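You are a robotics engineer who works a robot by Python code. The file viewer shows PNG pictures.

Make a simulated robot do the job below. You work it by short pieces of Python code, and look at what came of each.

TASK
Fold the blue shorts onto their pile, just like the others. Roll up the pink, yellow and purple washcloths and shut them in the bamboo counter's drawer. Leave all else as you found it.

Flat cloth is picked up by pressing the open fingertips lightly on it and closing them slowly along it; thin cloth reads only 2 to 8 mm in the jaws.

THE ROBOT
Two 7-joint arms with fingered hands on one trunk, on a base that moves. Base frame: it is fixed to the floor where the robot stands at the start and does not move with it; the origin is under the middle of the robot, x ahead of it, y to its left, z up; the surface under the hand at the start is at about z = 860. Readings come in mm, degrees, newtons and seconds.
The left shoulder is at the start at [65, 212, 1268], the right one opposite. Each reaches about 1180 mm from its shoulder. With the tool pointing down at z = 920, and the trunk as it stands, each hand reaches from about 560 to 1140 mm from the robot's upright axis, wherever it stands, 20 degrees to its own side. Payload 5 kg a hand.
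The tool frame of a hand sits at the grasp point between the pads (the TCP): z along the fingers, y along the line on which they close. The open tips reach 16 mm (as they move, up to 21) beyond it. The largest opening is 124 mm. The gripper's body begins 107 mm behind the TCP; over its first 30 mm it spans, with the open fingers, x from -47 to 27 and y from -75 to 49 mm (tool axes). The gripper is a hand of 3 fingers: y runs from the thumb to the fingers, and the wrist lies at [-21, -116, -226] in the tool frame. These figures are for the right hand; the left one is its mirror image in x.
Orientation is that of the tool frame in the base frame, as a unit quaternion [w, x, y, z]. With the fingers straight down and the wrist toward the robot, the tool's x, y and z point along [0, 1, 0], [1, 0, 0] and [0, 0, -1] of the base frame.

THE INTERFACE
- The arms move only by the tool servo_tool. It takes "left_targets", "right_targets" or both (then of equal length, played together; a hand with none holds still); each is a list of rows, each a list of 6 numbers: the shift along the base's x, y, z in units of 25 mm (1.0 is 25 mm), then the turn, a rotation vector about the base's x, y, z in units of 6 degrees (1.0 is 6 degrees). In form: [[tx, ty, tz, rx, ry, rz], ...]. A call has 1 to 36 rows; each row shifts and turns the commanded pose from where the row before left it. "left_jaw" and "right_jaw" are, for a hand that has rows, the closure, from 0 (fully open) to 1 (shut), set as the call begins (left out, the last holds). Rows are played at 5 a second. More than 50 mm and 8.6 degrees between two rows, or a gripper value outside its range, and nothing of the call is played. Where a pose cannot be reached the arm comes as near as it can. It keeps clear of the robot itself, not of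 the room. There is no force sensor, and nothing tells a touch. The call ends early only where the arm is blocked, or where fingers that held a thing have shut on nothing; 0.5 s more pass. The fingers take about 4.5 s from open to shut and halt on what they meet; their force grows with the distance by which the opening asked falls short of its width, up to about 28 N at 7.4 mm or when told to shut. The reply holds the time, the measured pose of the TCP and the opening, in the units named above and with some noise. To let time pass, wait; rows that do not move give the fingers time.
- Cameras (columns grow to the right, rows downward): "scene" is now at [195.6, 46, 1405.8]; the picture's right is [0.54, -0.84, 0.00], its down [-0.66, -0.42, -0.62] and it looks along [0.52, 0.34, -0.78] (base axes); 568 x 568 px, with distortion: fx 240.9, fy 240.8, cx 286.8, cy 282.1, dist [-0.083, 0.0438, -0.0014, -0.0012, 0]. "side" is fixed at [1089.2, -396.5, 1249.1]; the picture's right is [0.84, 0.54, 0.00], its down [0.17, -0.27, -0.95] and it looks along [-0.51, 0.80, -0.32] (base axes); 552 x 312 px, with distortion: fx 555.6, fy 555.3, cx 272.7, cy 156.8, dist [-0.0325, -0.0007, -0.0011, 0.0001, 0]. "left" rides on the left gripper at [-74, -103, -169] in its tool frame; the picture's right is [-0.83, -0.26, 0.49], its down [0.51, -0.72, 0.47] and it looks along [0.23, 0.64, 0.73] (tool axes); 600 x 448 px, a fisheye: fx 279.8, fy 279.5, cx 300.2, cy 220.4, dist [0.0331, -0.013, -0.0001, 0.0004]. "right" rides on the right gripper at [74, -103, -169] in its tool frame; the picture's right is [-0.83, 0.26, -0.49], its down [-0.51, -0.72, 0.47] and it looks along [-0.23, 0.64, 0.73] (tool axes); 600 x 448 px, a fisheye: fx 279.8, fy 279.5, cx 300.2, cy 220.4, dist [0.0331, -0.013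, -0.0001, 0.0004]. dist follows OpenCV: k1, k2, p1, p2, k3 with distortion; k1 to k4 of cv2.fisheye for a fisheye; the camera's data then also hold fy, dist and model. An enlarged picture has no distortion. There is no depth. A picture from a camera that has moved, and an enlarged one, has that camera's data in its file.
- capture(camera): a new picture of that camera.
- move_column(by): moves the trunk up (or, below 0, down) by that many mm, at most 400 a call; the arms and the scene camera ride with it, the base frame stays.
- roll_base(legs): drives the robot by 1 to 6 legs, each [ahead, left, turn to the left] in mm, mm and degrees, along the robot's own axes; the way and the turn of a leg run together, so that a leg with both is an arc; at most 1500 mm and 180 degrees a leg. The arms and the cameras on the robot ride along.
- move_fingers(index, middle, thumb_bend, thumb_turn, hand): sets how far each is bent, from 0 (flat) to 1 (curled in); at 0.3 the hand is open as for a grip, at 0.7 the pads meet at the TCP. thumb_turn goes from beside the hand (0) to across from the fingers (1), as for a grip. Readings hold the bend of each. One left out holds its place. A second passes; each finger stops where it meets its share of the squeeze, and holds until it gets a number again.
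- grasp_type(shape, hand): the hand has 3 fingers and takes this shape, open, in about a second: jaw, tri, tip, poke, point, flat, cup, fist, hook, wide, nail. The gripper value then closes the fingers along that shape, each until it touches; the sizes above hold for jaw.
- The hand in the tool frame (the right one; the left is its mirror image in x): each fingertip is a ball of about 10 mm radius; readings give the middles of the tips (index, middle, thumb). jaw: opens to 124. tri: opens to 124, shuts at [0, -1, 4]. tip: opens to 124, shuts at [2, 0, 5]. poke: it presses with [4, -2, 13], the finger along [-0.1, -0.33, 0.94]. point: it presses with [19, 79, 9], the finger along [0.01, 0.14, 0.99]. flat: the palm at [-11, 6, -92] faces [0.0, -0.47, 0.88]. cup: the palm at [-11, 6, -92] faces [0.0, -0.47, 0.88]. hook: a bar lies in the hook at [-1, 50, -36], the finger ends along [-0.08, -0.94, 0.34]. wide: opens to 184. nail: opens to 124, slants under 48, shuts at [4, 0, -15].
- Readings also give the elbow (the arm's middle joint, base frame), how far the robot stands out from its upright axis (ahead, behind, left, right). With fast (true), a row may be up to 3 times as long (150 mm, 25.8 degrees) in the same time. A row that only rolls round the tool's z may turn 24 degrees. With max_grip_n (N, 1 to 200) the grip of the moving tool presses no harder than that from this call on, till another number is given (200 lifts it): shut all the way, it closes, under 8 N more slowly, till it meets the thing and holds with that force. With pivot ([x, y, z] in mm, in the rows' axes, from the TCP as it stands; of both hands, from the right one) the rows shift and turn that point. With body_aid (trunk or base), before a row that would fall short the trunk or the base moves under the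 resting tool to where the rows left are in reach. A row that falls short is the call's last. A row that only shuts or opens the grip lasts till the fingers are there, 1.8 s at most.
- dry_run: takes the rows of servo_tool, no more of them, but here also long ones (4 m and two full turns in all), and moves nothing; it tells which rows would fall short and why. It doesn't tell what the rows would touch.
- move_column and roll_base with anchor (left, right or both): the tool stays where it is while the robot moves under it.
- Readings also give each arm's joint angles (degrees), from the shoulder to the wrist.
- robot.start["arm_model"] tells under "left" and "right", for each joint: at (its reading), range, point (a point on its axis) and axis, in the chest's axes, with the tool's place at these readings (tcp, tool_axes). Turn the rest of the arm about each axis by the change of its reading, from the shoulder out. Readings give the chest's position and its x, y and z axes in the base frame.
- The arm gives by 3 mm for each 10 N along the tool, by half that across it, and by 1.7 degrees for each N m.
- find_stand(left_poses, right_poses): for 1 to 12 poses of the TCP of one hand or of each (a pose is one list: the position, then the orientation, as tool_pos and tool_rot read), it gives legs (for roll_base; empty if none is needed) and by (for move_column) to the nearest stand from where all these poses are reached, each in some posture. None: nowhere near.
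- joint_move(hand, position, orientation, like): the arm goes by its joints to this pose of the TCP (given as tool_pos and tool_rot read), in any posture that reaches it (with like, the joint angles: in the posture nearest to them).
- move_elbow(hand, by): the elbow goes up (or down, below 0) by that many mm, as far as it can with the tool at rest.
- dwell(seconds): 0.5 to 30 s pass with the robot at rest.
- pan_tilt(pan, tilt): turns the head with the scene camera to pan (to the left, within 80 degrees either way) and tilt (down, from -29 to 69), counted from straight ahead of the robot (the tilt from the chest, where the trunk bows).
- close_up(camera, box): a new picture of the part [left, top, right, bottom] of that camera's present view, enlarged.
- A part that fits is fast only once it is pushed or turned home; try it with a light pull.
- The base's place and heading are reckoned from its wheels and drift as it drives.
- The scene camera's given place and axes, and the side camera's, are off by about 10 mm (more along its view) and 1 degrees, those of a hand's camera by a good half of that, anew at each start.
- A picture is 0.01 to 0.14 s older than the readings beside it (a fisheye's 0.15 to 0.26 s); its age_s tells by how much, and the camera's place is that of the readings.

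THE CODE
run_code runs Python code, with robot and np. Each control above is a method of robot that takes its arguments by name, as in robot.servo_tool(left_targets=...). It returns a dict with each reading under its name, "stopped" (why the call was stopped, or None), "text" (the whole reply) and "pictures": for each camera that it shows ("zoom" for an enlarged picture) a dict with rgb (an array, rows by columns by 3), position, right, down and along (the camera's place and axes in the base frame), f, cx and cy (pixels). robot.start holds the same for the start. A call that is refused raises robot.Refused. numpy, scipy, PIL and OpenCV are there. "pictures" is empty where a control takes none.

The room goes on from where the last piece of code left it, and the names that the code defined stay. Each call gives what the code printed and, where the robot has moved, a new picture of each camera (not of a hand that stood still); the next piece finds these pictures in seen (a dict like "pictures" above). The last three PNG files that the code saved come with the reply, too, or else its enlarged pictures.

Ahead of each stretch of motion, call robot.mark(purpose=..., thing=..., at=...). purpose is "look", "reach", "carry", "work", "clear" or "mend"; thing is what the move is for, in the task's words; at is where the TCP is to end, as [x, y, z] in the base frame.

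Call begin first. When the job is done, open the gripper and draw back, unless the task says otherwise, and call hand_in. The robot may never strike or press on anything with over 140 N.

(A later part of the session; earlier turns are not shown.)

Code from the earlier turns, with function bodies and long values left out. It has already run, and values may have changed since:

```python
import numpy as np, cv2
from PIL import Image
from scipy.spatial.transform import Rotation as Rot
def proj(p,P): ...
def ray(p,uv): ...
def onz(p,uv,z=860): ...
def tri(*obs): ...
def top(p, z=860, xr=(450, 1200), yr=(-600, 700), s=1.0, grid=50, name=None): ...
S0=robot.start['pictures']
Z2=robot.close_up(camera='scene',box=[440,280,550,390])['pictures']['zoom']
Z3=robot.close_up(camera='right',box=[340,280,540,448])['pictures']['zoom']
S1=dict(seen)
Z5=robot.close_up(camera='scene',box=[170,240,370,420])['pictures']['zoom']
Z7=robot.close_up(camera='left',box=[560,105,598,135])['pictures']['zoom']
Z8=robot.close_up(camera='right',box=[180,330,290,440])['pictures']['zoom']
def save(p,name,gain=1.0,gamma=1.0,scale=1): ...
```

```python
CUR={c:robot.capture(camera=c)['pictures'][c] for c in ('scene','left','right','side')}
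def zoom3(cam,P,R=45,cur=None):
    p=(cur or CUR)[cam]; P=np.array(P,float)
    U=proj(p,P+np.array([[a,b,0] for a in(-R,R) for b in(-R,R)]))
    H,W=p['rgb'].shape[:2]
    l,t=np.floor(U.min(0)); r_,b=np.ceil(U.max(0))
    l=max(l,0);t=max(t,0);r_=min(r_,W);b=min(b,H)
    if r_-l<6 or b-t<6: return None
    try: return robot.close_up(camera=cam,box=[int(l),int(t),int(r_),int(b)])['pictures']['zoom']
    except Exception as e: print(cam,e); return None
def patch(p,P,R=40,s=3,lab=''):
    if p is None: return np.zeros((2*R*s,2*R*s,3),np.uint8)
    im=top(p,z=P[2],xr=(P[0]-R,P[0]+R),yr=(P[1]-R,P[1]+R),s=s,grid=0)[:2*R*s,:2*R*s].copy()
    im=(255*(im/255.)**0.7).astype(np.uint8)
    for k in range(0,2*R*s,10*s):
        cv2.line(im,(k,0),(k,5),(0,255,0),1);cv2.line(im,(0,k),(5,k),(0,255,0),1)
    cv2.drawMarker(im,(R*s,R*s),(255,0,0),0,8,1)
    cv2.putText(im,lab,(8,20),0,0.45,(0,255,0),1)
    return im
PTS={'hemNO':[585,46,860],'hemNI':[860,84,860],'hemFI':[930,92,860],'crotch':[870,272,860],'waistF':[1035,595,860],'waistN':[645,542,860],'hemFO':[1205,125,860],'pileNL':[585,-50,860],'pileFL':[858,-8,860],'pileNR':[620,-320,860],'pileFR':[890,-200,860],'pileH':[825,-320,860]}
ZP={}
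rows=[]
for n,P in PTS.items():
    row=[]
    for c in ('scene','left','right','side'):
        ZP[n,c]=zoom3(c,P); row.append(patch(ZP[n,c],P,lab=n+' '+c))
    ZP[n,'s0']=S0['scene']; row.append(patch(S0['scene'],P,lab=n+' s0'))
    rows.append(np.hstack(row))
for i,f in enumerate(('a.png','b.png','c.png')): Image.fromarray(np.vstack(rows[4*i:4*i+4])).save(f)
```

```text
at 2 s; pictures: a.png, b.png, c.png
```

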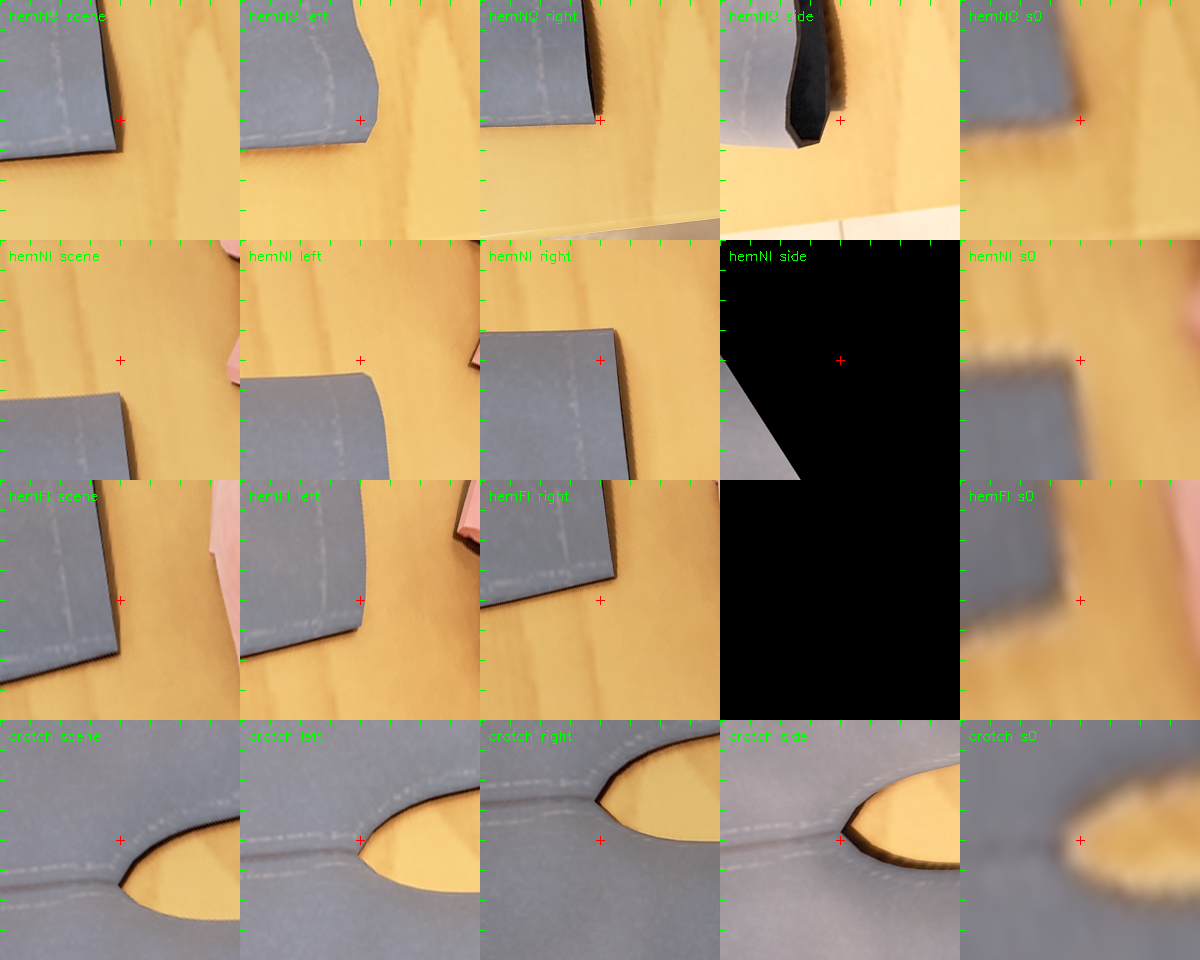

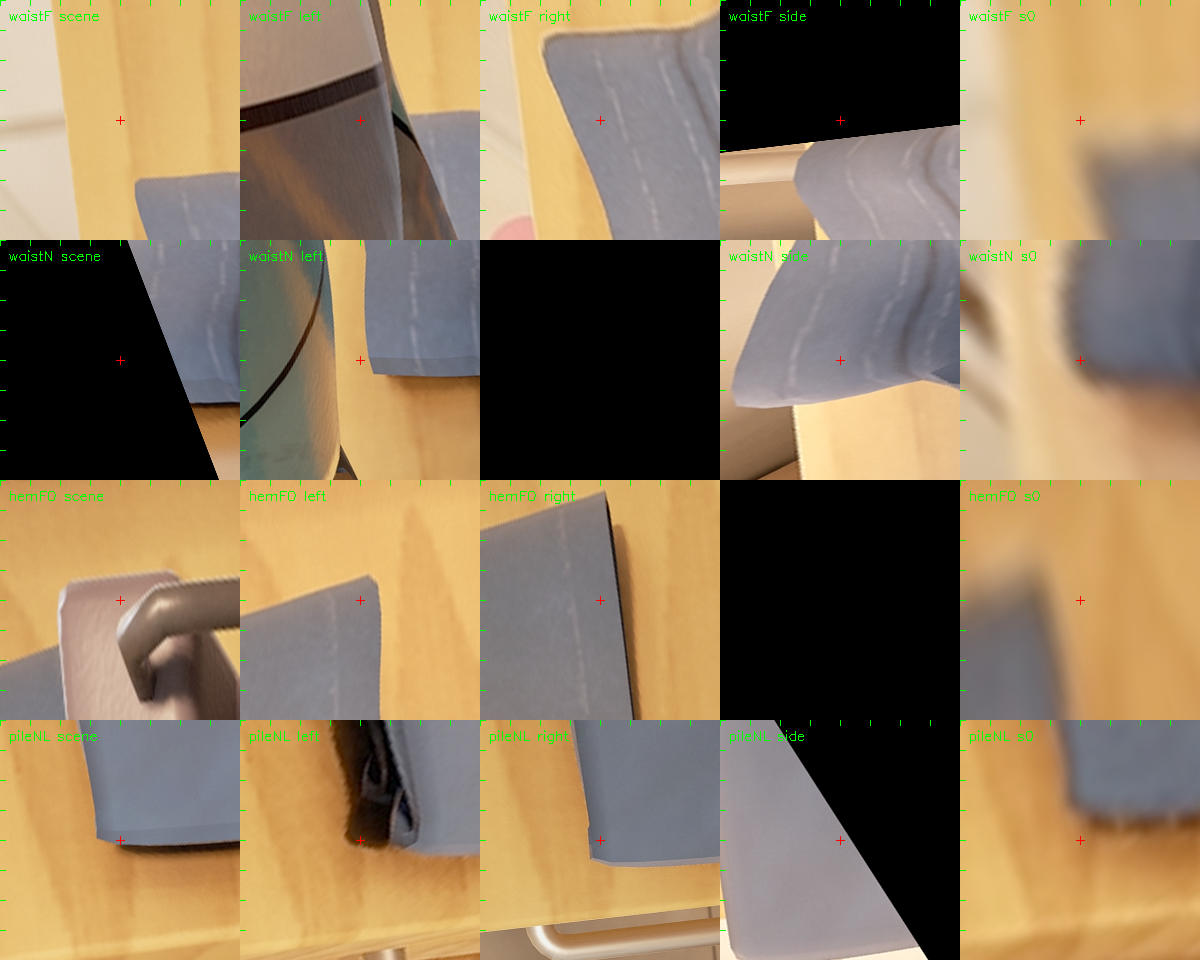

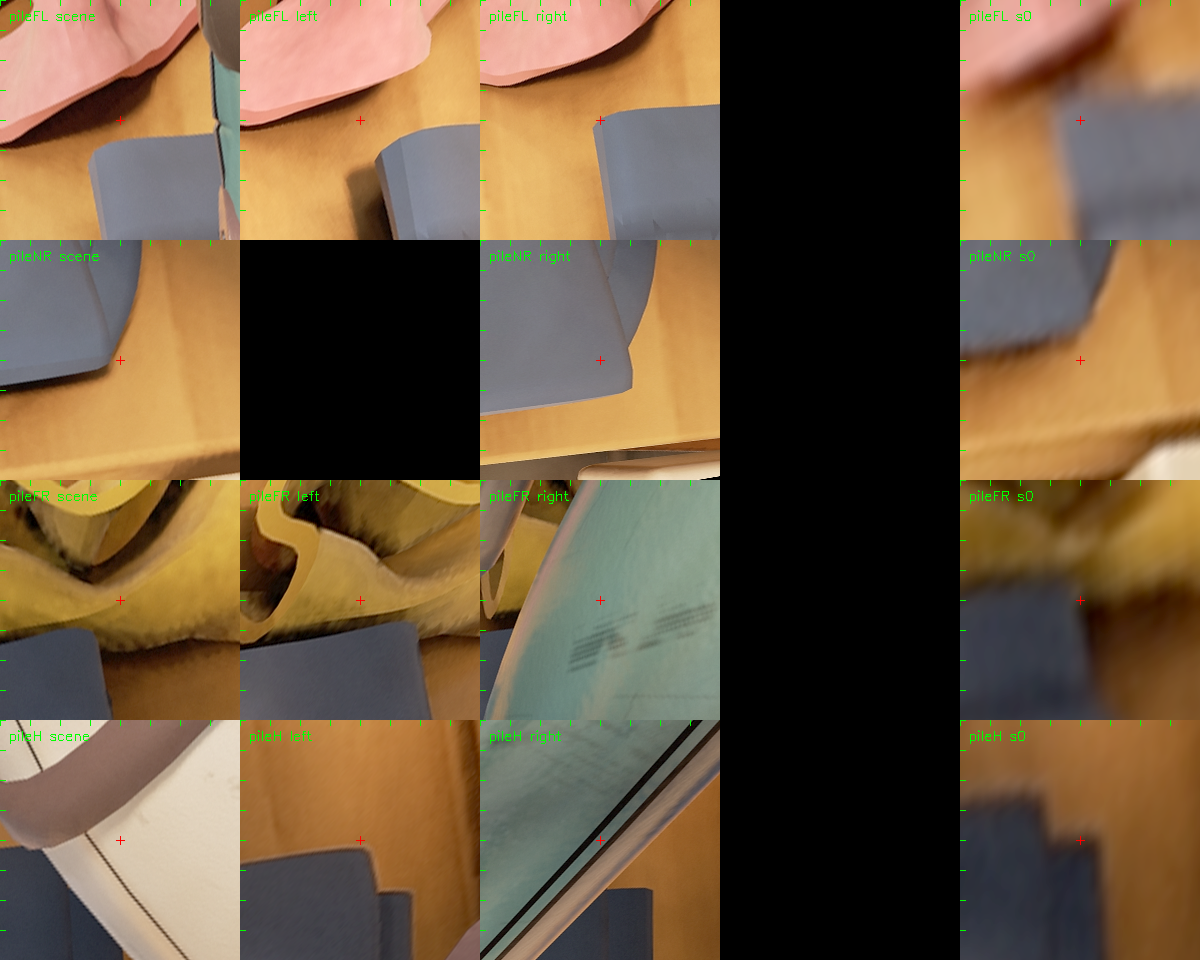

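```python
from scipy.optimize import least_squares
OB={'hemNO':dict(scene=(115,152),left=(125,142),right=(115,124),side=(85,146),s0=(115,127)),
'hemNI':dict(scene=(120,153),left=(125,133),right=(133,88),s0=(112,122)),
'hemFI':dict(scene=(119,172),left=(120,147),right=(135,96),s0=(105,128)),
'crotch':dict(scene=(119,165),left=(119,135),right=(116,81),side=(122,111),s0=(106,125)),
'waistF':dict(scene=(136,180),right=(65,37),s0=(120,148)),
'waistN':dict(left=(132,134),side=(15,165),s0=(112,135)),
'hemFO':dict(left=(130,95),right=(124,12),s0=(78,85)),
'pileNL':dict(scene=(97,118),left=(165,125),right=(110,137),s0=(112,90)),
'pileFL':dict(scene=(91,155),left=(137,158),right=(114,127),s0=(95,100)),
'pileNR':dict(scene=(108,126),right=(152,150),s0=(125,92)),
'pileFR':dict(scene=(95,150),left=(175,143),s0=(115,100)),
'pileH2':dict(left=(130,128),s0=(85,72)),
'pileH':dict(left=(171,172),right=(172,168),s0=(138,115))}
PTS['pileH2']=PTS['pileH']
RAW=dict(CUR); RAW['s0']=S0['scene']
CAL={c:np.zeros(6) for c in('scene','left','right','side')}
def cal(p,cam,v=None):
    v=CAL[cam] if v is None else v
    A=np.stack([p['right'],p['down'],p['along']],1)
    q=dict(p); q['position']=p['position']+A@v[:3]
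    A2=A@Rot.from_rotvec(np.radians(v[3:])).as_matrix()
    q['right'],q['down'],q['along']=A2.T
    return q
def camdir(p,X):
    d=np.asarray(X,float)-p['position']; d=np.array([d@p['right'],d@p['down'],d@p['along']]); return d/np.linalg.norm(d)
BO=[]
for n,o in OB.items():
    P=PTS[n]
    for c,(u,v) in o.items():
        X=[P[0]+40-v/3,P[1]+40-u/3,860]
        BO.append((n,'scene' if c=='s0' else c,RAW[c],camdir(RAW[c],X),0.002 if c=='s0' else 0.0012))
names=list(OB); cams=list(CAL)
def res(x):
    C=x[:24].reshape(4,6); Xs=x[24:-1].reshape(-1,3); zt=x[-1]; R=[]
    for n,c,p,d,s in BO:
        R+=list((camdir(cal(p,c,C[cams.index(c)]),Xs[names.index(n)])-d)/s)
    for i,c in enumerate(cams):
        R+=list(C[i,:3]/(7 if c in('scene','side') else 4.5))+list(C[i,3:]/(0.7 if c in('scene','side') else 0.4))
    for n in('hemNI','hemFI','crotch','hemNO','hemFO'): R.append((Xs[names.index(n),2]-zt-5)/2)
    R.append((zt-860)/6)
    return np.array(R)
x0=np.r_[np.zeros(24),np.array([PTS[n] for n in names],float).ravel(),860]
so=least_squares(res,x0)
np.set_printoptions(precision=2,suppress=True,linewidth=150)
print(so.cost,so.x[:24].reshape(4,6),so.x[-1])
XP=dict(zip(names,so.x[24:-1].reshape(-1,3)))
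for n in names: print(n,XP[n])
for i,c in enumerate(cams): CAL[c]=so.x[:24].reshape(4,6)[i]
print(np.round(np.linalg.norm(so.fun[:3*len(BO)].reshape(-1,3),axis=1),1))
```

```text
27.369950922792807 [[ 1.27  3.68  1.24  0.38  0.12  1.04]
 [-1.99 -2.64 -0.95  0.16  0.14  0.27]
 [-1.77  5.63 -0.08 -0.09 -0.47 -0.46]
 [ 2.42 -6.51 -3.85 -0.4  -0.8  -0.39]] 858.4433528298156
hemNO [576.75  45.65 864.52]
hemNI [856.58  79.47 862.12]
hemFI [923.33  87.61 860.96]
crotch [867.43 269.23 861.76]
waistF [1019.52  576.46  874.88]
waistN [636.94 531.95 874.19]
hemFO [1201.52  122.44  867.69]
pileNL [574.13 -43.09 882.18]
pileFL [831.83  -3.5  876.47]
pileNR [ 604.77 -309.12  876.76]
pileFR [ 857.96 -191.79  881.2 ]
pileH2 [ 804.07 -297.21  878.2 ]
pileH [ 791.44 -313.97  875.98]
[0.4 0.6 0.  0.3 0.3 0.3 0.1 0.3 1.3 0.5 0.6 0.5 1.1 0.  0.7 0.4 0.8 0.3 0.2 0.3 1.  0.3 0.8 0.4 1.6 0.6 1.6 0.3 0.6 0.6 1.4 2.1 1.9 0.6 2.5 1.1 0.9
 0.7 0.3 0.2 0.6 0.2 0.4 0.3 0.4 0.9]
at 2 s; pictures: none, as the robot has not moved
```

```python
s0=cal(S0['scene'],'scene'); s1=cal(S1['scene'],'scene'); L0=cal(S0['left'],'left'); R0=cal(S0['right'],'right')
print('tub base',onz(s0,[(212,345),(400,433)],0), onz(s1,[(150,492),(322,398)],0))
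print('feet',onz(s0,[(250,472),(303,512)],80),onz(s1,[(340,538)],80))
print('side table leg',onz(s1,[(328,410),(430,552)],0),onz(s0,[(402,452)],0))
print('side table corner',tri((s0,(529,398)),(s1,(341,309))), tri((cal(Z5,'scene'),(483,217)),(cal(Z3,'right'),(66,275))))
print('table corners',onz(s0,[(201,266),(295,165),(420,195)],858.5),onz(s1,[(31,259),(0,445),(330,316)],858.5))
print('mixer',tri((s0,(305,132)),(L0,(203,93))),tri((s0,(377,143)),(L0,(289,27))))
def quat(R): 
    q=Rot.from_matrix(R).as_quat(); return [float(q[3]),float(q[0]),float(q[1]),float(q[2])]
def qmat(q): return Rot.from_quat([q[1],q[2],q[3],q[0]]).as_matrix()
RD=np.array([[0,1,0],[1,0,0],[0,0,-1.]])
def ori(yaw=0,pitch=0,roll=0):
    # yaw about z; pitch>0: fingers point ahead (away from wrist side); roll>0: fingers point to the left
    return Rot.from_euler('z',yaw,degrees=True).as_matrix()@Rot.from_euler('y',-pitch,degrees=True).as_matrix()@Rot.from_euler('x',roll,degrees=True).as_matrix()@RD
def pose(p,R): return [float(v) for v in p]+quat(R)
r=robot.find_stand(left_poses=[pose([655,515,875],ori(8)),pose([830,540,1060],ori(8)),pose([1005,560,890],ori(8))],right_poses=[pose([595,70,875],ori(8)),pose([890,105,1160],ori(8)),pose([1180,140,890],ori(8))])
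print(r)
```

```text
tub base [[ 473.6  784.7    0. ]
 [ 610.8 -359.3    0. ]] [[ 510.2  533.4    0. ]
 [ 603.6 -380.5    0. ]]
feet [[ 92.5 185.8  80. ]
 [104.1 -76.5  80. ]] [[  87.5 -190.8   80. ]]
side table leg [[ 532.9 -382.3    0. ]
 [ -65.7 -513.9    0. ]] [[ 536.1 -390.4    0. ]]
side table corner (array([ 603.1, -364.2,  805.6]), [3.3, 3.3]) (array([ 581.8, -343.1,  839.8]), [7.5, 7.5])
table corners [[ 479.8  541.7  858.5]
 [1211.7  634.8  858.5]
 [1259.8   48.5  858.5]] [[1213.7  641.1  858.5]
 [ 515.6  458.8  858.5]
 [ 561.3 -293.2  858.5]]
mixer (array([1139.2,  548.2, 1044. ]), [0.4, 0.4]) (array([1205.8,  268.6, 1035.4]), [0.9, 0.9])
{'stopped': None, 'text': 'legs: [[225.0, -75.0, 0.0]]\nby: -200.0', 'legs': [[225.0, -75.0, 0.0]], 'by': -200.0, 'pictures': {}}
at 2 s; pictures: scene, side
```

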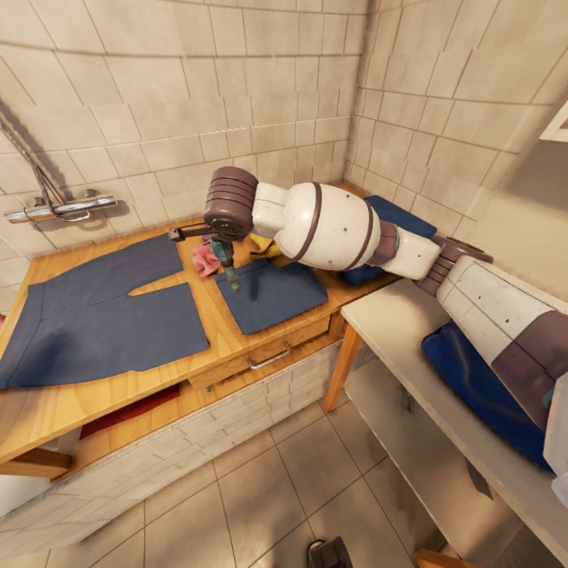

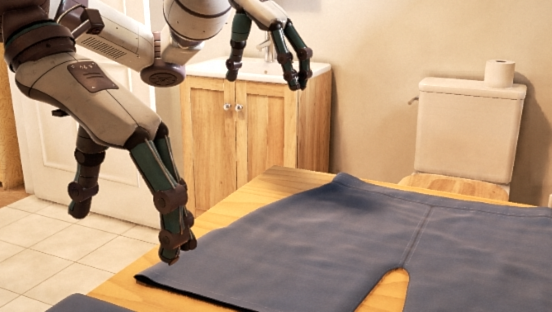

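```python
M1=cal(robot.close_up(camera='scene',box=[0,160,130,250])['pictures']['zoom'],'scene')
M2=cal(robot.close_up(camera='left',box=[185,0,305,115])['pictures']['zoom'],'left')
M3=cal(robot.close_up(camera='scene',box=[230,320,350,420])['pictures']['zoom'],'scene')
```

```text
at 2 s; pictures: 064_zoom.png, 065_zoom.png, 066_zoom.png
```

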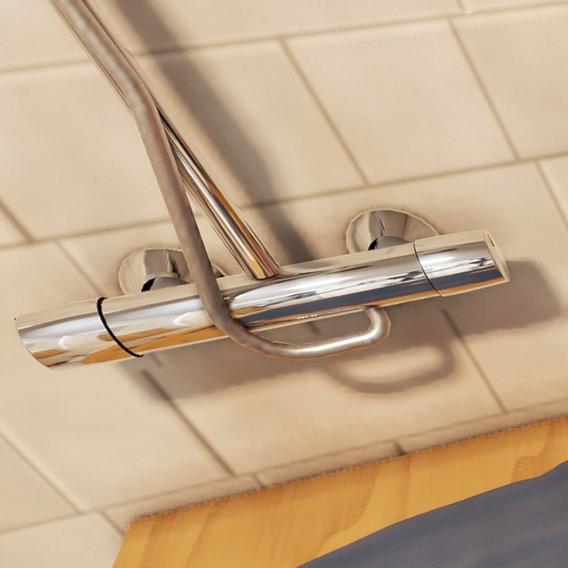

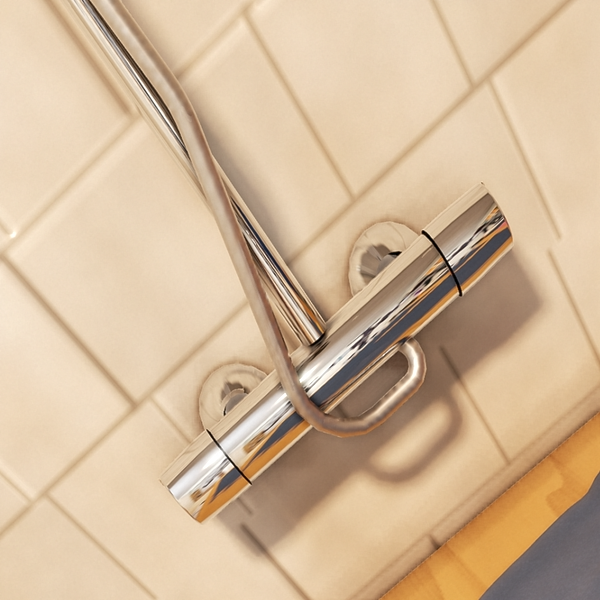

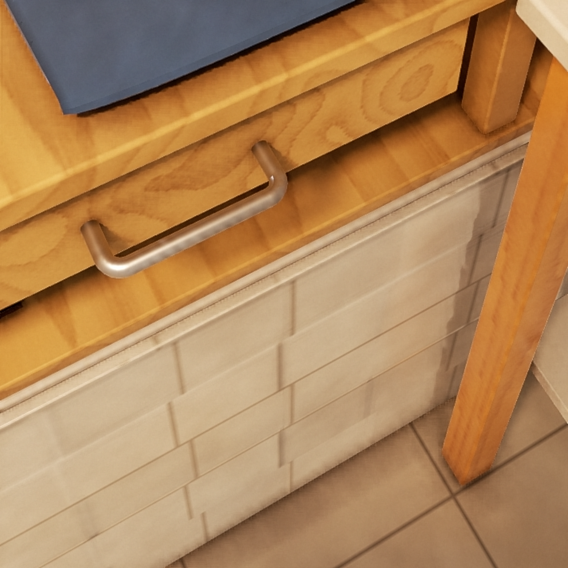

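```python
for a,b in [((32,342),(180,503)),((497,257),(500,215)),((265,273),(314,338)),((280,353),(345,427)),((372,310),(408,342)),((385,232),(385,255)),((150,105),(185,115)),((215,305),(290,385))]:
    print(tri((M1,a),(M2,b)))
H2=cal(ZP['pileNL','right'],'right'); H8=cal(Z8,'right')
print('handle L',tri((M3,(113,268)),(H8,(55,515))),'R',tri((M3,(277,192)),(H8,(388,550))))
AM=robot.start['arm_model']
def fk(hand,q,full=False):
    m=AM[hand]; R=np.eye(3); t=np.zeros(3); pts=[]
    for i in range(7):
        a=np.array(m['axis'][i]); a=a/np.linalg.norm(a); p=np.array(m['point'][i]); pts.append(R@p+t)
        Ri=Rot.from_rotvec(a*np.radians(q[i]-m['at'][i])).as_matrix()
        t=t+R@(p-Ri@p); R=R@Ri
    P=R@np.array(m['tcp'])+t; Rt=R@np.array(m['tool_axes']).T
    return (P,Rt,pts) if full else (P,Rt)
def ik(hand,P,R,cp,cA,q0,w=0.02):
    # cA: columns = chest axes in base
    Pc=cA.T@(np.array(P,float)-cp); Rc=cA.T@R; lo,hi=np.array(AM[hand]['range']).T
    def f(q):
        p,r=fk(hand,q); return np.r_[p-Pc,3*np.degrees(Rot.from_matrix(r@Rc.T).as_rotvec()),w*(q-q0)]
    s=least_squares(f,np.clip(q0,lo+2.1,hi-2.1),bounds=(lo+2,hi-2),max_nfev=60)
    return s.x,np.linalg.norm(s.fun[:3]),np.linalg.norm(s.fun[3:6])/3
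cp0=np.array(robot.start['chest position']); cA0=np.array(robot.start['chest axes']).T
for h in('left','right'):
    P,R,pts=fk(h,AM[h]['at'],True); print(cA0@P+cp0,[np.round(cA0@p+cp0) for p in pts])
```

```text
(array([1168. ,  564.6, 1039.2]), [0.7, 0.7])
(array([1199.2,  265.8, 1037.9]), [0.1, 0.1])
(array([1191.4,  416.6, 1055.8]), [0.6, 0.6])
(array([1170. ,  433. , 1004.1]), [2.5, 2.5])
(array([1182.8,  363. , 1018.6]), [0.5, 0.5])
(array([1240.9,  344.7, 1054.9]), [0.3, 0.3])
(array([1164.5,  402. , 1184.9]), [2.4, 2.4])
(array([1163.8,  446.4, 1049.5]), [1.7, 1.7])
handle L (array([529.7, -49.4, 779. ]), [1.7, 1.7]) R (array([ 543.3, -159. ,  773.7]), [0.6, 0.6])
[ 526.77  438.5  1066.54] [array([  65.,  128., 1268.]), array([  65.,  212., 1268.]), array([  62.,  337., 1197.]), array([  89.,  635., 1043.]), array([ 208.,  598., 1119.]), array([ 411.,  461., 1292.]), array([ 444.,  460., 1248.])]
[ 694.9   -56.6  1018.58] [array([  65., -128., 1268.]), array([  65., -212., 1268.]), array([ 168., -296., 1215.]), array([ 432., -469., 1098.]), array([ 502., -348., 1139.]), array([ 578.,  -77., 1243.]), array([ 611.,  -77., 1200.])]
at 2 s; pictures: none, as the robot has not moved
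```

```python
def chest(bx,by,hd,dz=0):
    Rz=Rot.from_euler('z',hd,degrees=True).as_matrix()
    return np.array([bx,by,dz])+Rz@(cp0-[2.5,0,0]),Rz@cA0
def tryik(hand,seq,st,q0=None):
    cp,cA=chest(*st); q=np.array(AM['right']['at'] if q0 is None else q0,float)
    if hand=='left' and q0 is None: q=np.array([70,45,-30,118,45,-95,30.])
    out=[]
    for P,R in seq:
        q,e,a=ik(hand,P,R,cp,cA,q); pts=fk(hand,q,True)[2]
        out.append((round(e),round(a),np.round(q).astype(int).tolist(),np.round(cA@pts[3]+cp).astype(int).tolist()))
    return out
for st in[(80,200,8),(120,200,8),(120,120,15),(150,100,20)]:
    print(st)
    for o in tryik('left',[([655,515,875],ori(8)),([830,540,1060],ori(8)),([1005,560,890],ori(8))],st): print(' L',o)
    for o in tryik('right',[([595,70,875],ori(8)),([890,105,1160],ori(8)),([1180,140,890],ori(8))],st): print(' R',o)
for st in[(120,200,8),(150,100,20),(200,30,35),(200,30,50)]:
    print(st)
    for o in tryik('left',[([890,298,875],ori(y)) for y in(8,40,68,98)]+[([890,298,1150],ori(98))],st): print(' L',o)
    for o in tryik('right',[([1110,325,875],ori(y)) for y in(8,68,98)]+[([1060,325,1150],ori(98))],st): print(' R',o)
```

```text
(80, 200, 8)
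 L (0, 0, [45, 49, -30, 128, 29, -85, 47], [206, 783, 970])
 L (0, 0, [75, 37, -31, 106, 39, -96, 34], [395, 733, 1041])
 L (0, 0, [79, 24, -38, 68, 31, -70, 23], [461, 646, 1029])
 R (7, 2, [73, 67, -74, 142, 29, -79, 77], [401, -398, 1128])
 R (0, 0, [103, 47, -60, 104, 58, -89, 49], [559, -278, 1216])
 R (0, 0, [100, 12, -64, 23, 56, -49, 13], [640, 1, 1164])
(120, 200, 8)
 L (0, 0, [40, 52, -28, 133, 28, -85, 49], [213, 797, 979])
 L (0, 0, [72, 40, -29, 112, 40, -98, 37], [410, 749, 1034])
 L (0, 0, [75, 28, -37, 77, 31, -73, 26], [470, 670, 1011])
 R (24, 9, [81, 67, -82, 142, 36, -78, 78], [454, -398, 1151])
 R (0, 0, [108, 51, -67, 111, 62, -88, 55], [582, -304, 1246])
 R (0, 0, [99, 22, -73, 45, 56, -53, 28], [669, -86, 1151])
(120, 120, 15)
 L (0, 0, [45, 51, -29, 127, 34, -79, 40], [163, 727, 985])
 L (0, 0, [76, 37, -32, 104, 43, -93, 29], [369, 690, 1046])
 L (0, 0, [80, 23, -39, 67, 35, -68, 17], [454, 600, 1032])
 R (27, 10, [82, 59, -83, 142, 35, -92, 88], [564, -384, 1119])
 R (0, 0, [107, 51, -65, 112, 59, -93, 61], [639, -326, 1237])
 R (0, 0, [97, 26, -72, 50, 51, -56, 35], [695, -133, 1146])
(150, 100, 20)
 L (0, 0, [46, 50, -31, 127, 35, -78, 36], [153, 704, 980])
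 L (0, 0, [77, 35, -34, 105, 44, -93, 27], [365, 678, 1044])
 L (0, 0, [80, 21, -41, 68, 36, -69, 15], [453, 591, 1030])
 R (40, 16, [85, 56, -87, 142, 41, -100, 96], [653, -343, 1123])
 R (0, 0, [108, 58, -67, 119, 60, -94, 67], [680, -343, 1251])
 R (0, 0, [97, 36, -75, 63, 50, -58, 45], [734, -185, 1150])
(120, 200, 8)
 L (0, 0, [68, 18, -48, 99, 17, -90, 49], [469, 588, 949])
 L (0, 0, [68, 10, -48, 94, 2, -108, 72], [487, 523, 940])
 L (0, 0, [59, -14, -23, 85, -38, -113, 68], [453, 331, 904])
 L (13, 10, [58, -21, -15, 79, -51, -113, 88], [448, 278, 917])
 L (36, 31, [68, -21, -20, 95, -60, -113, 67], [504, 283, 971])
 R (0, 0, [93, 11, -65, 53, 37, -63, 42], [662, -1, 1103])
 R (0, 0, [96, 2, -43, 24, 70, -64, -53], [668, 69, 1138])
 R (17, 8, [101, -2, -44, 9, 80, -72, -89], [671, 106, 1182])
 R (0, 0, [114, 1, -44, 21, 82, -94, -71], [684, 79, 1290])
(150, 100, 20)
 L (0, 0, [69, 16, -50, 98, 21, -86, 41], [425, 534, 950])
 L (0, 0, [68, 8, -50, 95, 4, -103, 65], [449, 475, 938])
 L (0, 0, [60, -10, -34, 86, -27, -113, 69], [451, 328, 905])
 L (10, 8, [57, -21, -22, 80, -47, -113, 84], [451, 239, 914])
 L (34, 30, [68, -21, -25, 97, -54, -113, 65], [505, 257, 968])
 R (0, 0, [90, 21, -64, 63, 34, -69, 53], [727, -63, 1092])
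 R (0, 0, [89, 18, -48, 48, 69, -63, -33], [724, -45, 1086])
 R (2, 1, [101, 4, -43, 9, 80, -75, -83], [728, 72, 1180])
 R (0, 0, [106, 16, -43, 47, 82, -92, -52], [755, -21, 1220])
(200, 30, 35)
 L (0, 0, [70, 9, -55, 96, 24, -83, 34], [396, 480, 949])
 L (0, 0, [68, 2, -55, 94, 5, -99, 59], [421, 426, 935])
 L (0, 0, [67, -7, -51, 87, -9, -113, 76], [450, 360, 932])
 L (10, 8, [56, -21, -35, 81, -38, -113, 83], [449, 230, 910])
 L (36, 31, [67, -21, -36, 99, -42, -113, 67], [499, 264, 962])
 R (0, 0, [85, 37, -61, 78, 32, -77, 64], [815, -115, 1082])
 R (0, 0, [81, 38, -50, 69, 68, -60, -15], [809, -135, 1071])
 R (0, 0, [85, 32, -46, 53, 84, -73, -56], [814, -78, 1082])
 R (0, 0, [99, 36, -44, 69, 86, -89, -37], [845, -97, 1185])
(200, 30, 50)
 L (0, 0, [73, -6, -63, 86, 25, -79, 29], [374, 444, 968])
 L (0, 0, [71, -12, -63, 85, 6, -94, 57], [397, 393, 958])
 L (0, 0, [70, -19, -62, 76, -6, -107, 77], [429, 342, 967])
 L (0, 0, [94, -21, -87, 62, 39, -113, 125], [496, 393, 1115])
 L (0, 0, [129, -21, -93, 65, 77, -113, 128], [504, 406, 1377])
 R (0, 0, [77, 58, -56, 89, 36, -76, 71], [851, -130, 1112])
 R (0, 0, [71, 60, -46, 80, 75, -54, -9], [843, -160, 1107])
 R (0, 0, [74, 54, -41, 66, 92, -68, -51], [846, -111, 1093])
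 R (0, 0, [91, 59, -39, 79, 92, -86, -33], [871, -118, 1186])
at 2 s; pictures: none, as the robot has not moved
```

```python
from scipy.interpolate import PchipInterpolator, CubicSpline
from scipy.spatial.transform import Slerp
ST={}; CMD={}; LOG=[]
def upd(r,reset=False):
    ST.update({k:v for k,v in r.items() if k not in('pictures','text')})
    for h in('left','right'):
        if h+'_tool_pos' in r and (reset or h not in CMD): CMD[h]=(np.array(r[h+'_tool_pos'],float),qmat(r[h+'_tool_rot']))
    return r
def meas(h): return np.array(ST[h+'_tool_pos'],float),qmat(ST[h+'_tool_rot'])
def tips(h):
    P,R=meas(h); return P+np.array(ST[h+'_fingertips'])@R.T
def show(hs=('left','right')):
    print('t',ST['clock'],'stopped',ST.get('stopped'),'base',ST['robot x, y, heading'],'chest',ST['chest position'])
    for h in hs:
        P,R=meas(h); print(h,P,'err',P-CMD[h][0],'rot err',np.degrees(Rot.from_matrix(R@CMD[h][1].T).as_rotvec()),'open',ST[h+'_opening'],'bend',ST[h+'_bend'],'\n   tips',ST[h+'_fingertips'],'world',np.round(tips(h),1).tolist(),'\n   q',ST[h+'_joint angles'],'elbow',ST[h+'_elbow'])
def torows(h,poses):
    P,R=CMD[h]; rows=[]
    for p,r in poses:
        p=np.array(p,float)
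        rows.append([float(v) for v in np.r_[(p-P)/25,np.degrees(Rot.from_matrix(r@R.T).as_rotvec())/6]]); P,R=p,r
    return rows
def path(paths,v=40,w=7,n=None,ease=True):
    # paths: {hand:[(P,R),...]} with the same number of waypoints; returns {hand:[poses per row]}
    K=len(next(iter(paths.values()))); W={}
    for h,pl in paths.items():
        W[h]=[CMD[h]]+[(np.array(p,float),r) for p,r in pl]
        for i in range(1,K+1):
            if W[h][i][1] is None: W[h][i]=(W[h][i][0],W[h][i-1][1])
    seg=[max(max(np.linalg.norm(W[h][i+1][0]-W[h][i][0])/v,np.degrees(Rot.from_matrix(W[h][i+1][1]@W[h][i][1].T).magnitude())/w) for h in W) for i in range(K)]
    T=np.r_[0,np.cumsum(np.maximum(seg,0.3))]
    N=n or int(np.ceil(T[-1]+(1.5 if ease else 0)))
    while True:
        if ease and N>3:
            k=np.arange(N)+0.5; sp=np.minimum(1,np.minimum(k,N-k)/1.6); u=np.cumsum(sp)/sp.sum()
        else: u=np.arange(1,N+1)/N
        t=np.clip(u*T[-1],0,T[-1]); out={}
        for h in W:
            Pp=PchipInterpolator(T,np.array([a for a,b in W[h]]))(t); Rr=Slerp(T,Rot.from_matrix([b for a,b in W[h]]))(t).as_matrix()
            out[h]=list(zip(Pp,Rr))
        ok=all(np.linalg.norm(r[:3])*25<49 and np.linalg.norm(r[3:])*6<8.4 for h in W for r in np.array(torows(h,out[h])))
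        if ok: return out
        N+=1
def play(ps,jaw=None,**kw):
    N=len(next(iter(ps.values()))); r=None
    nch=int(np.ceil(N/36)); cuts=np.round(np.linspace(0,N,nch+1)).astype(int)
    for i,j in zip(cuts[:-1],cuts[1:]):
        a={h+'_targets':torows(h,p[i:j]) for h,p in ps.items()}
        if jaw and i==0: a.update({h+'_jaw':float(x) for h,x in jaw.items()})
        r=upd(robot.servo_tool(**a,**kw))
        for h,p in ps.items(): CMD[h]=(np.array(p[j-1][0],float),p[j-1][1])
        LOG.append(dict(ST))
        if r['stopped']: print('STOPPED',r['stopped']); print(r['text']); break
    return r
def go(jaw=None,v=40,w=7,n=None,ease=True,kw={},**paths): return play(path(paths,v,w,n,ease),jaw,**kw)
def dry(ps):
    N=len(next(iter(ps.values()))); idx=np.unique(np.round(np.linspace(0,N-1,min(N,36))).astype(int))
    r=robot.dry_run(**{h+'_targets':torows(h,[p[i] for i in idx]) for h,p in ps.items()}); print(r['text']); return r
def snap(cams=('scene','left','right','side')):
    global CUR
    for c in cams: CUR[c]=robot.capture(camera=c)['pictures'][c]
    return {c:cal(CUR[c],c) for c in CUR}
for st in[(65,200,7.5),(75,230,7.5),(85,260,7.5)]:
    print(st)
    for o in tryik('left',[([670,515,873],ori(7)),([990,555,890],ori(7))],st): print(' L',o)
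    for o in tryik('right',[([605,68,873],ori(3)),([605,68,930],ori(3)),([750,90,1050],ori(7)),([1165,140,895],ori(14,8))],st): print(' R',o)
```

```text
(65, 200, 7.5)
 L (0, 0, [48, 47, -31, 124, 29, -84, 45], [213, 776, 968])
 L (0, 0, [78, 24, -37, 69, 31, -70, 22], [446, 644, 1025])
 R (0, 0, [68, 64, -67, 141, 26, -84, 78], [382, -389, 1099])
 R (6, 2, [77, 64, -68, 142, 37, -87, 78], [404, -389, 1134])
 R (0, 0, [91, 56, -61, 125, 51, -88, 62], [476, -343, 1166])
 R (0, 0, [96, 18, -64, 38, 54, -44, 14], [612, -63, 1135])
(75, 230, 7.5)
 L (0, 0, [48, 45, -33, 126, 27, -86, 47], [232, 794, 958])
 L (0, 0, [77, 24, -38, 72, 30, -72, 25], [454, 669, 1017])
 R (1, 0, [68, 69, -69, 142, 26, -79, 79], [368, -384, 1130])
 R (11, 4, [82, 70, -72, 142, 41, -81, 77], [389, -384, 1170])
 R (0, 0, [95, 62, -66, 127, 54, -84, 62], [460, -343, 1194])
 R (0, 0, [96, 23, -68, 43, 57, -43, 16], [615, -72, 1138])
(85, 260, 7.5)
 L (0, 0, [49, 43, -36, 128, 24, -89, 49], [251, 810, 947])
 L (0, 0, [76, 23, -39, 75, 28, -74, 28], [462, 693, 1010])
 R (6, 2, [72, 75, -74, 142, 29, -73, 79], [356, -374, 1168])
 R (14, 6, [87, 76, -79, 142, 44, -75, 75], [368, -376, 1205])
 R (0, 0, [99, 67, -72, 129, 56, -79, 62], [440, -338, 1222])
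 R (0, 0, [97, 28, -74, 48, 61, -42, 18], [618, -78, 1146])
at 2 s; pictures: none, as the robot has not moved
```

```python
def base_to(x,y,hd,**kw):
    bx,by,bh=ST['robot x, y, heading']; dh=hd-bh; a=np.radians(bh+dh/2)
    d=np.array([[np.cos(a),np.sin(a)],[-np.sin(a),np.cos(a)]])@np.array([x-bx,y-by])
    if abs(dh)>0.01: d=d/np.sinc(np.radians(dh)/2/np.pi)
    return upd(robot.roll_base(legs=[[float(d[0]),float(d[1]),float(dh)]],**kw),True)
upd(robot.start,True)
robot.mark(purpose='reach',thing='blue shorts',at=[745,220,1018])
r=base_to(50,190,7.5)
r=upd(robot.pan_tilt(pan=5,tilt=42))
show()
```

```text
t 5.3 stopped None base [50.5, 186.2, 7.2] chest [95.9, 192.2, 1275.9]
left [ 518.5  686.1 1066.1] err [ 0.1  1.5 -0.8] rot err [-0.16 -0.01  0.  ] open 123.5 bend [0.3, 0.3, 0.3, 0.97] 
   tips [[-9.4, 70.5, 3.4], [15.7, 70.4, 5.0], [-0.2, -72.2, 1.9]] world [[589.6, 685.3, 1062.6], [586.5, 710.2, 1060.9], [446.9, 677.1, 1064.3]] 
   q [22.5, 60.4, 24.2, 134.0, 61.2, -93.0, 27.3] elbow [59.7, 827.0, 1043.0]
right [ 746.2  215.5 1018.4] err [ 0.2  1.9 -0.3] rot err [0. 0. 0.] open 123.9 bend [0.3, 0.3, 0.3, 0.97] 
   tips [[9.3, 70.3, 4.2], [-16.3, 71.5, 3.8], [0.4, -72.1, 2.4]] world [[814.9, 233.1, 1014.8], [819.2, 207.8, 1015.2], [674.6, 207.3, 1015.4]] 
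   q [87.4, 36.2, -61.0, 118.9, 39.6, -97.4, 65.6] elbow [536.1, -226.0, 1098.1]
at 5 s; pictures: scene, right, left, side
```

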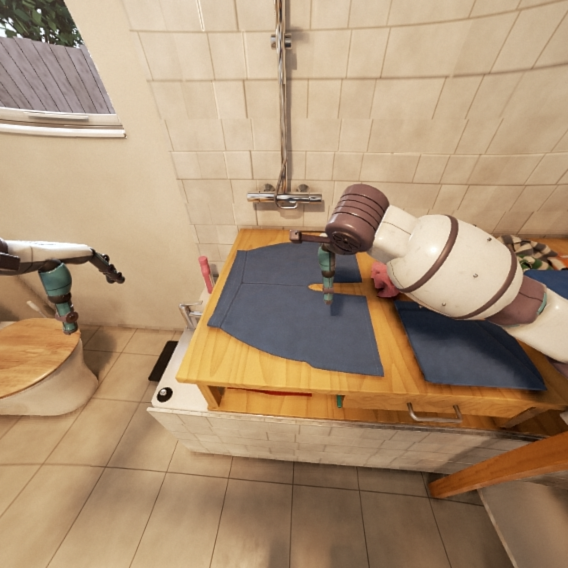

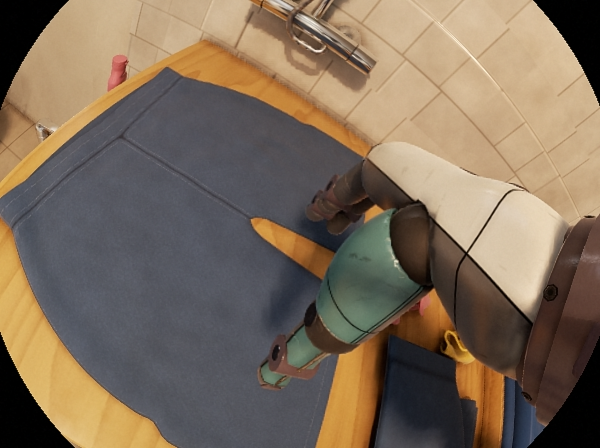

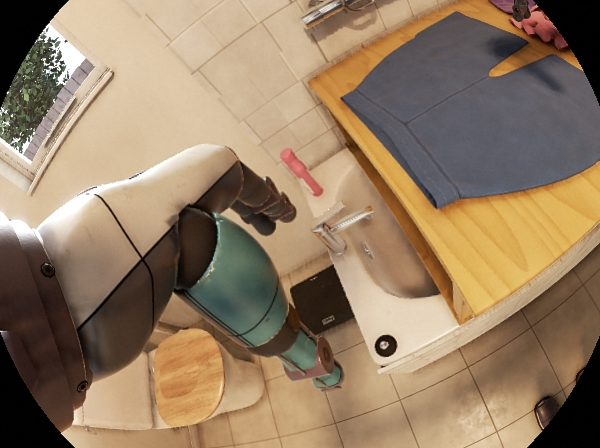

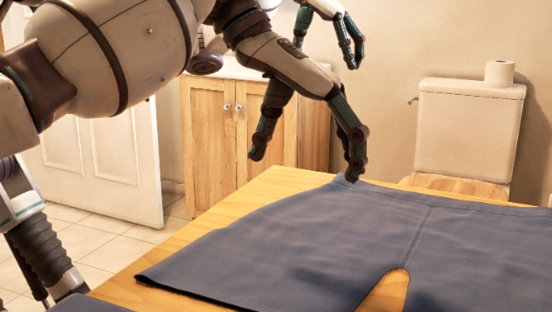

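```python
C=snap(); S2=dict(CUR)
def overlay(p,pts,im=None,col=(255,0,0)):
    im=(p['rgb'] if im is None else im).copy()
    for u in proj(p,np.array(pts,float)): cv2.drawMarker(im,(int(round(u[0])),int(round(u[1]))),col,0,8,1)
    return im
def zc(cam,P,R=45):
    z=zoom3(cam,P,R); return None if z is None else cal(z,cam)
rows=[]
for n in('hemNO','waistN','waistF','crotch'):
    rows.append(np.hstack([patch(zc(c,XP[n]),XP[n],lab=n+' '+c) for c in('scene','left','right','side')]))
Image.fromarray(np.vstack(rows)).save('a.png')
top(C['scene'],z=862,xr=(450,1300),yr=(-400,700),name='b.png')
```

```text
at 5 s; pictures: a.png, b.png
```

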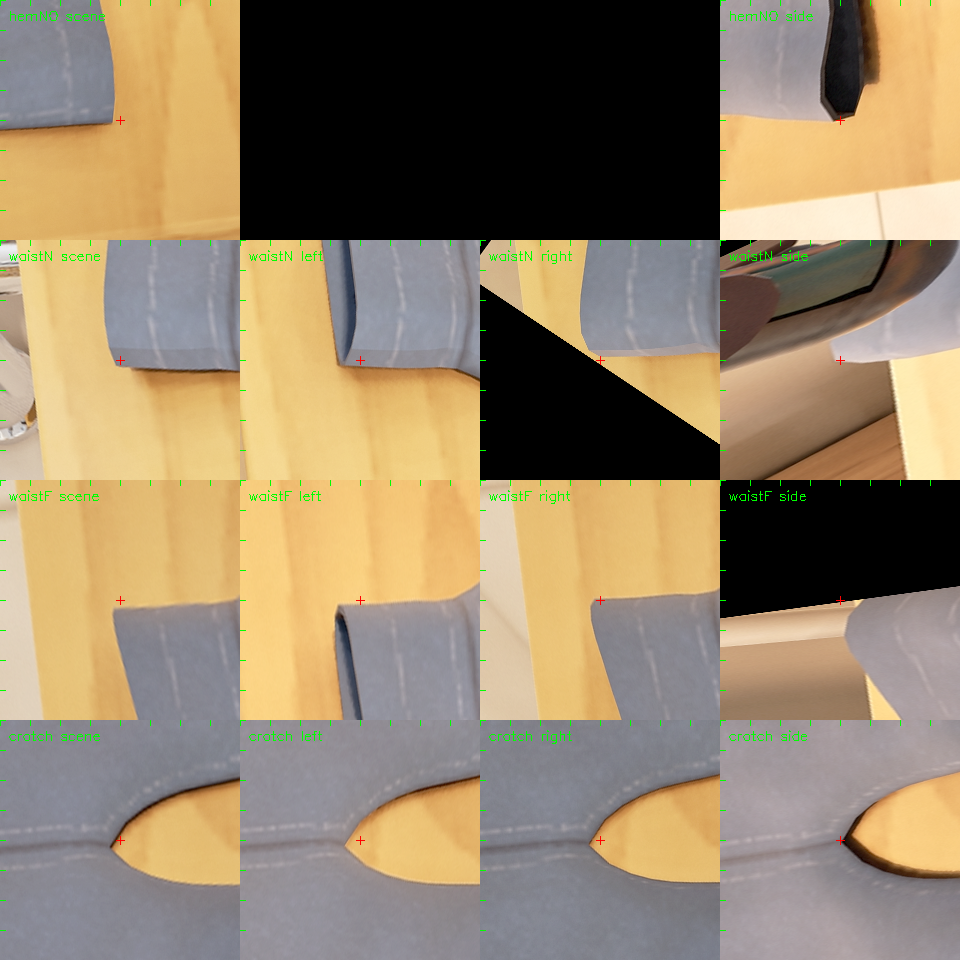

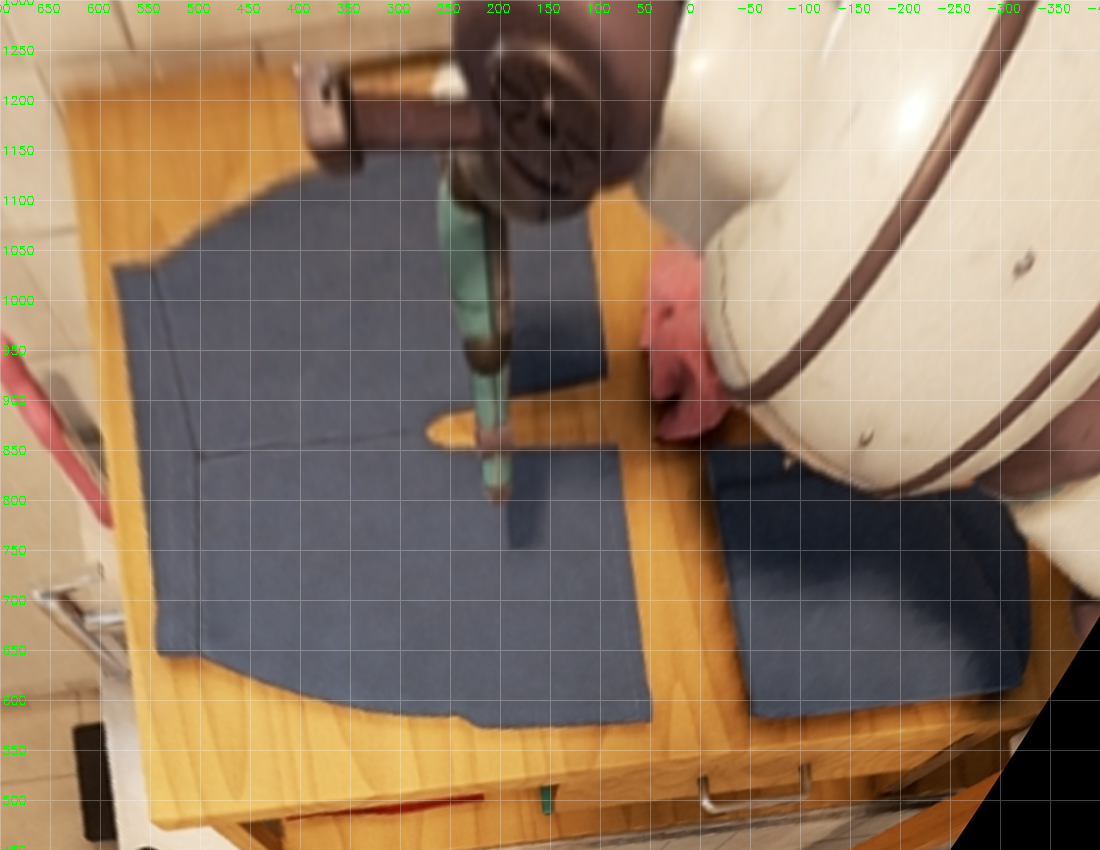

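```python
ps=path(dict(left=[([640,545,960],ori(7)),([663,512,902],ori(7))],right=[([625,100,950],ori(3)),([602,81,902],ori(3))]),v=30)
dry(ps)
robot.mark(purpose='reach',thing='blue shorts: near waist corner and near hem corner',at=[602,81,902])
play(ps,jaw=dict(left=0.64,right=0.64))
show()
```

```text
every row is in reach
left fingertips at the last pose, as now bent (base frame): [[735.0, 513.0, 898.0], [732.0, 537.0, 897.0], [592.0, 504.0, 900.0]]
right fingertips at the last pose, as now bent (base frame): [[672.0, 95.0, 898.0], [675.0, 70.0, 897.0], [530.0, 78.0, 900.0]]
t 7.9 stopped None base [50.5, 186.2, 7.2] chest [96.3, 191.9, 1275.4]
left [662.8 513.3 901.1] err [-0.2  1.3 -0.9] rot err [-0.09  0.08 -0.03] open 44.1 bend [0.56, 0.56, 0.56, 1.0] 
   tips [[-7.8, 31.9, 4.6], [15.0, 32.2, 5.0], [0.2, -33.7, 3.9]] world [[695.4, 509.4, 896.5], [692.9, 532.1, 896.0], [629.3, 509.4, 897.3]] 
   q [46.5, 44.9, -24.2, 124.6, 31.1, -87.7, 39.8] elbow [207.0, 749.0, 955.1]
right [602.5  82.3 901.7] err [ 0.5  1.3 -0.3] rot err [-0.08 -0.08  0.32] open 44.1 bend [0.56, 0.56, 0.56, 1.0] 
   tips [[8.8, 31.9, 5.9], [-15.8, 32.2, 5.2], [0.0, -32.9, 4.0]] world [[633.8, 92.9, 895.8], [635.6, 68.4, 896.6], [569.7, 80.4, 897.7]] 
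   q [69.3, 58.0, -63.5, 140.4, 28.8, -90.1, 76.0] elbow [395.0, -376.0, 1078.0]
at 8 s; pictures: scene, right, left, side
```

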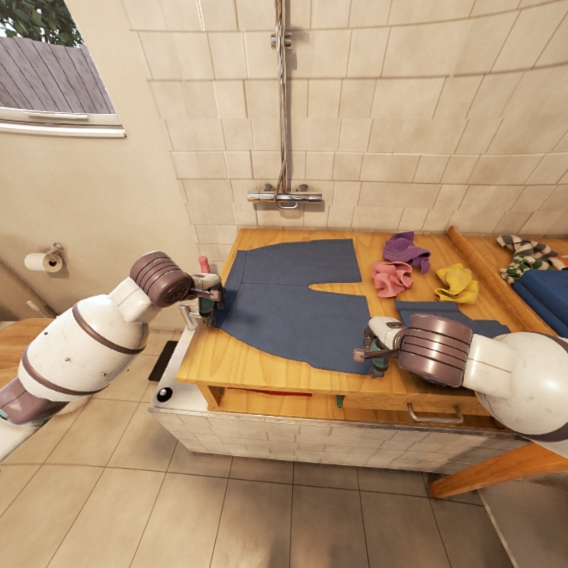

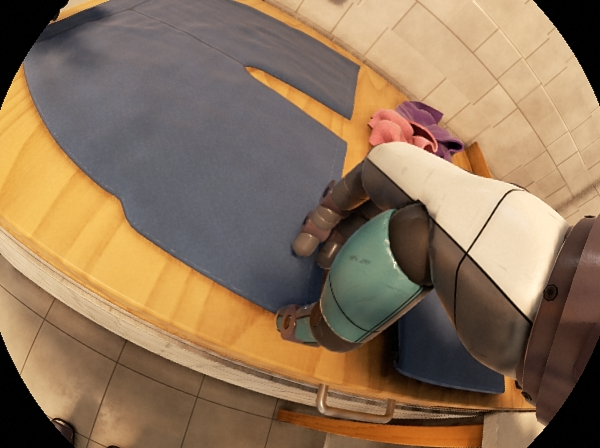

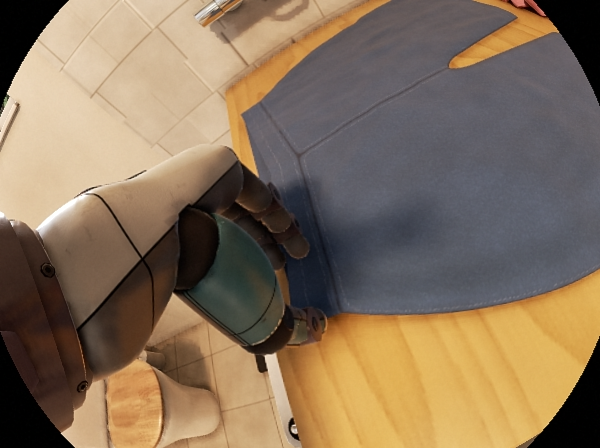

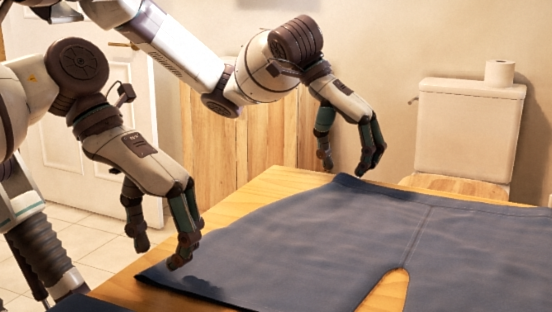

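```python
C=snap(); S3=dict(CUR)
def zbox(cam,box): return cal(robot.close_up(camera=cam,box=[int(b) for b in box])['pictures']['zoom'],cam)
def drawtips(p,hs=('left','right'),im=None,zt=None):
    im=(p['rgb'] if im is None else im).copy()
    for h in hs:
        for t in tips(h):
            u=proj(p,t); rr=np.linalg.norm(proj(p,t+10*p['right'])-u)
            if abs(u[0])<3000 and abs(u[1])<3000:
                cv2.circle(im,(int(round(u[0])),int(round(u[1]))),int(round(rr)),(0,255,0),1)
                if zt: 
                    u2=proj(p,[t[0],t[1],zt]); cv2.drawMarker(im,(int(u2[0]),int(u2[1])),(255,0,0),0,8,1)
    return im
a=zbox('side',[110,200,250,312]); b=zbox('side',[290,120,410,210])
Image.fromarray(np.vstack([drawtips(a,zt=859),drawtips(b,zt=859)])).save('a.png')
W0=zbox('scene',[360,215,490,320]); save(W0,'b.png',scale=1.5)
a=zbox('right',[255,190,375,360]); b=zbox('left',[235,190,355,360])
Image.fromarray(np.hstack([drawtips(b,zt=859),drawtips(a,zt=859)])).save('c.png')
```

```text
at 8 s; pictures: a.png, b.png, c.png
```

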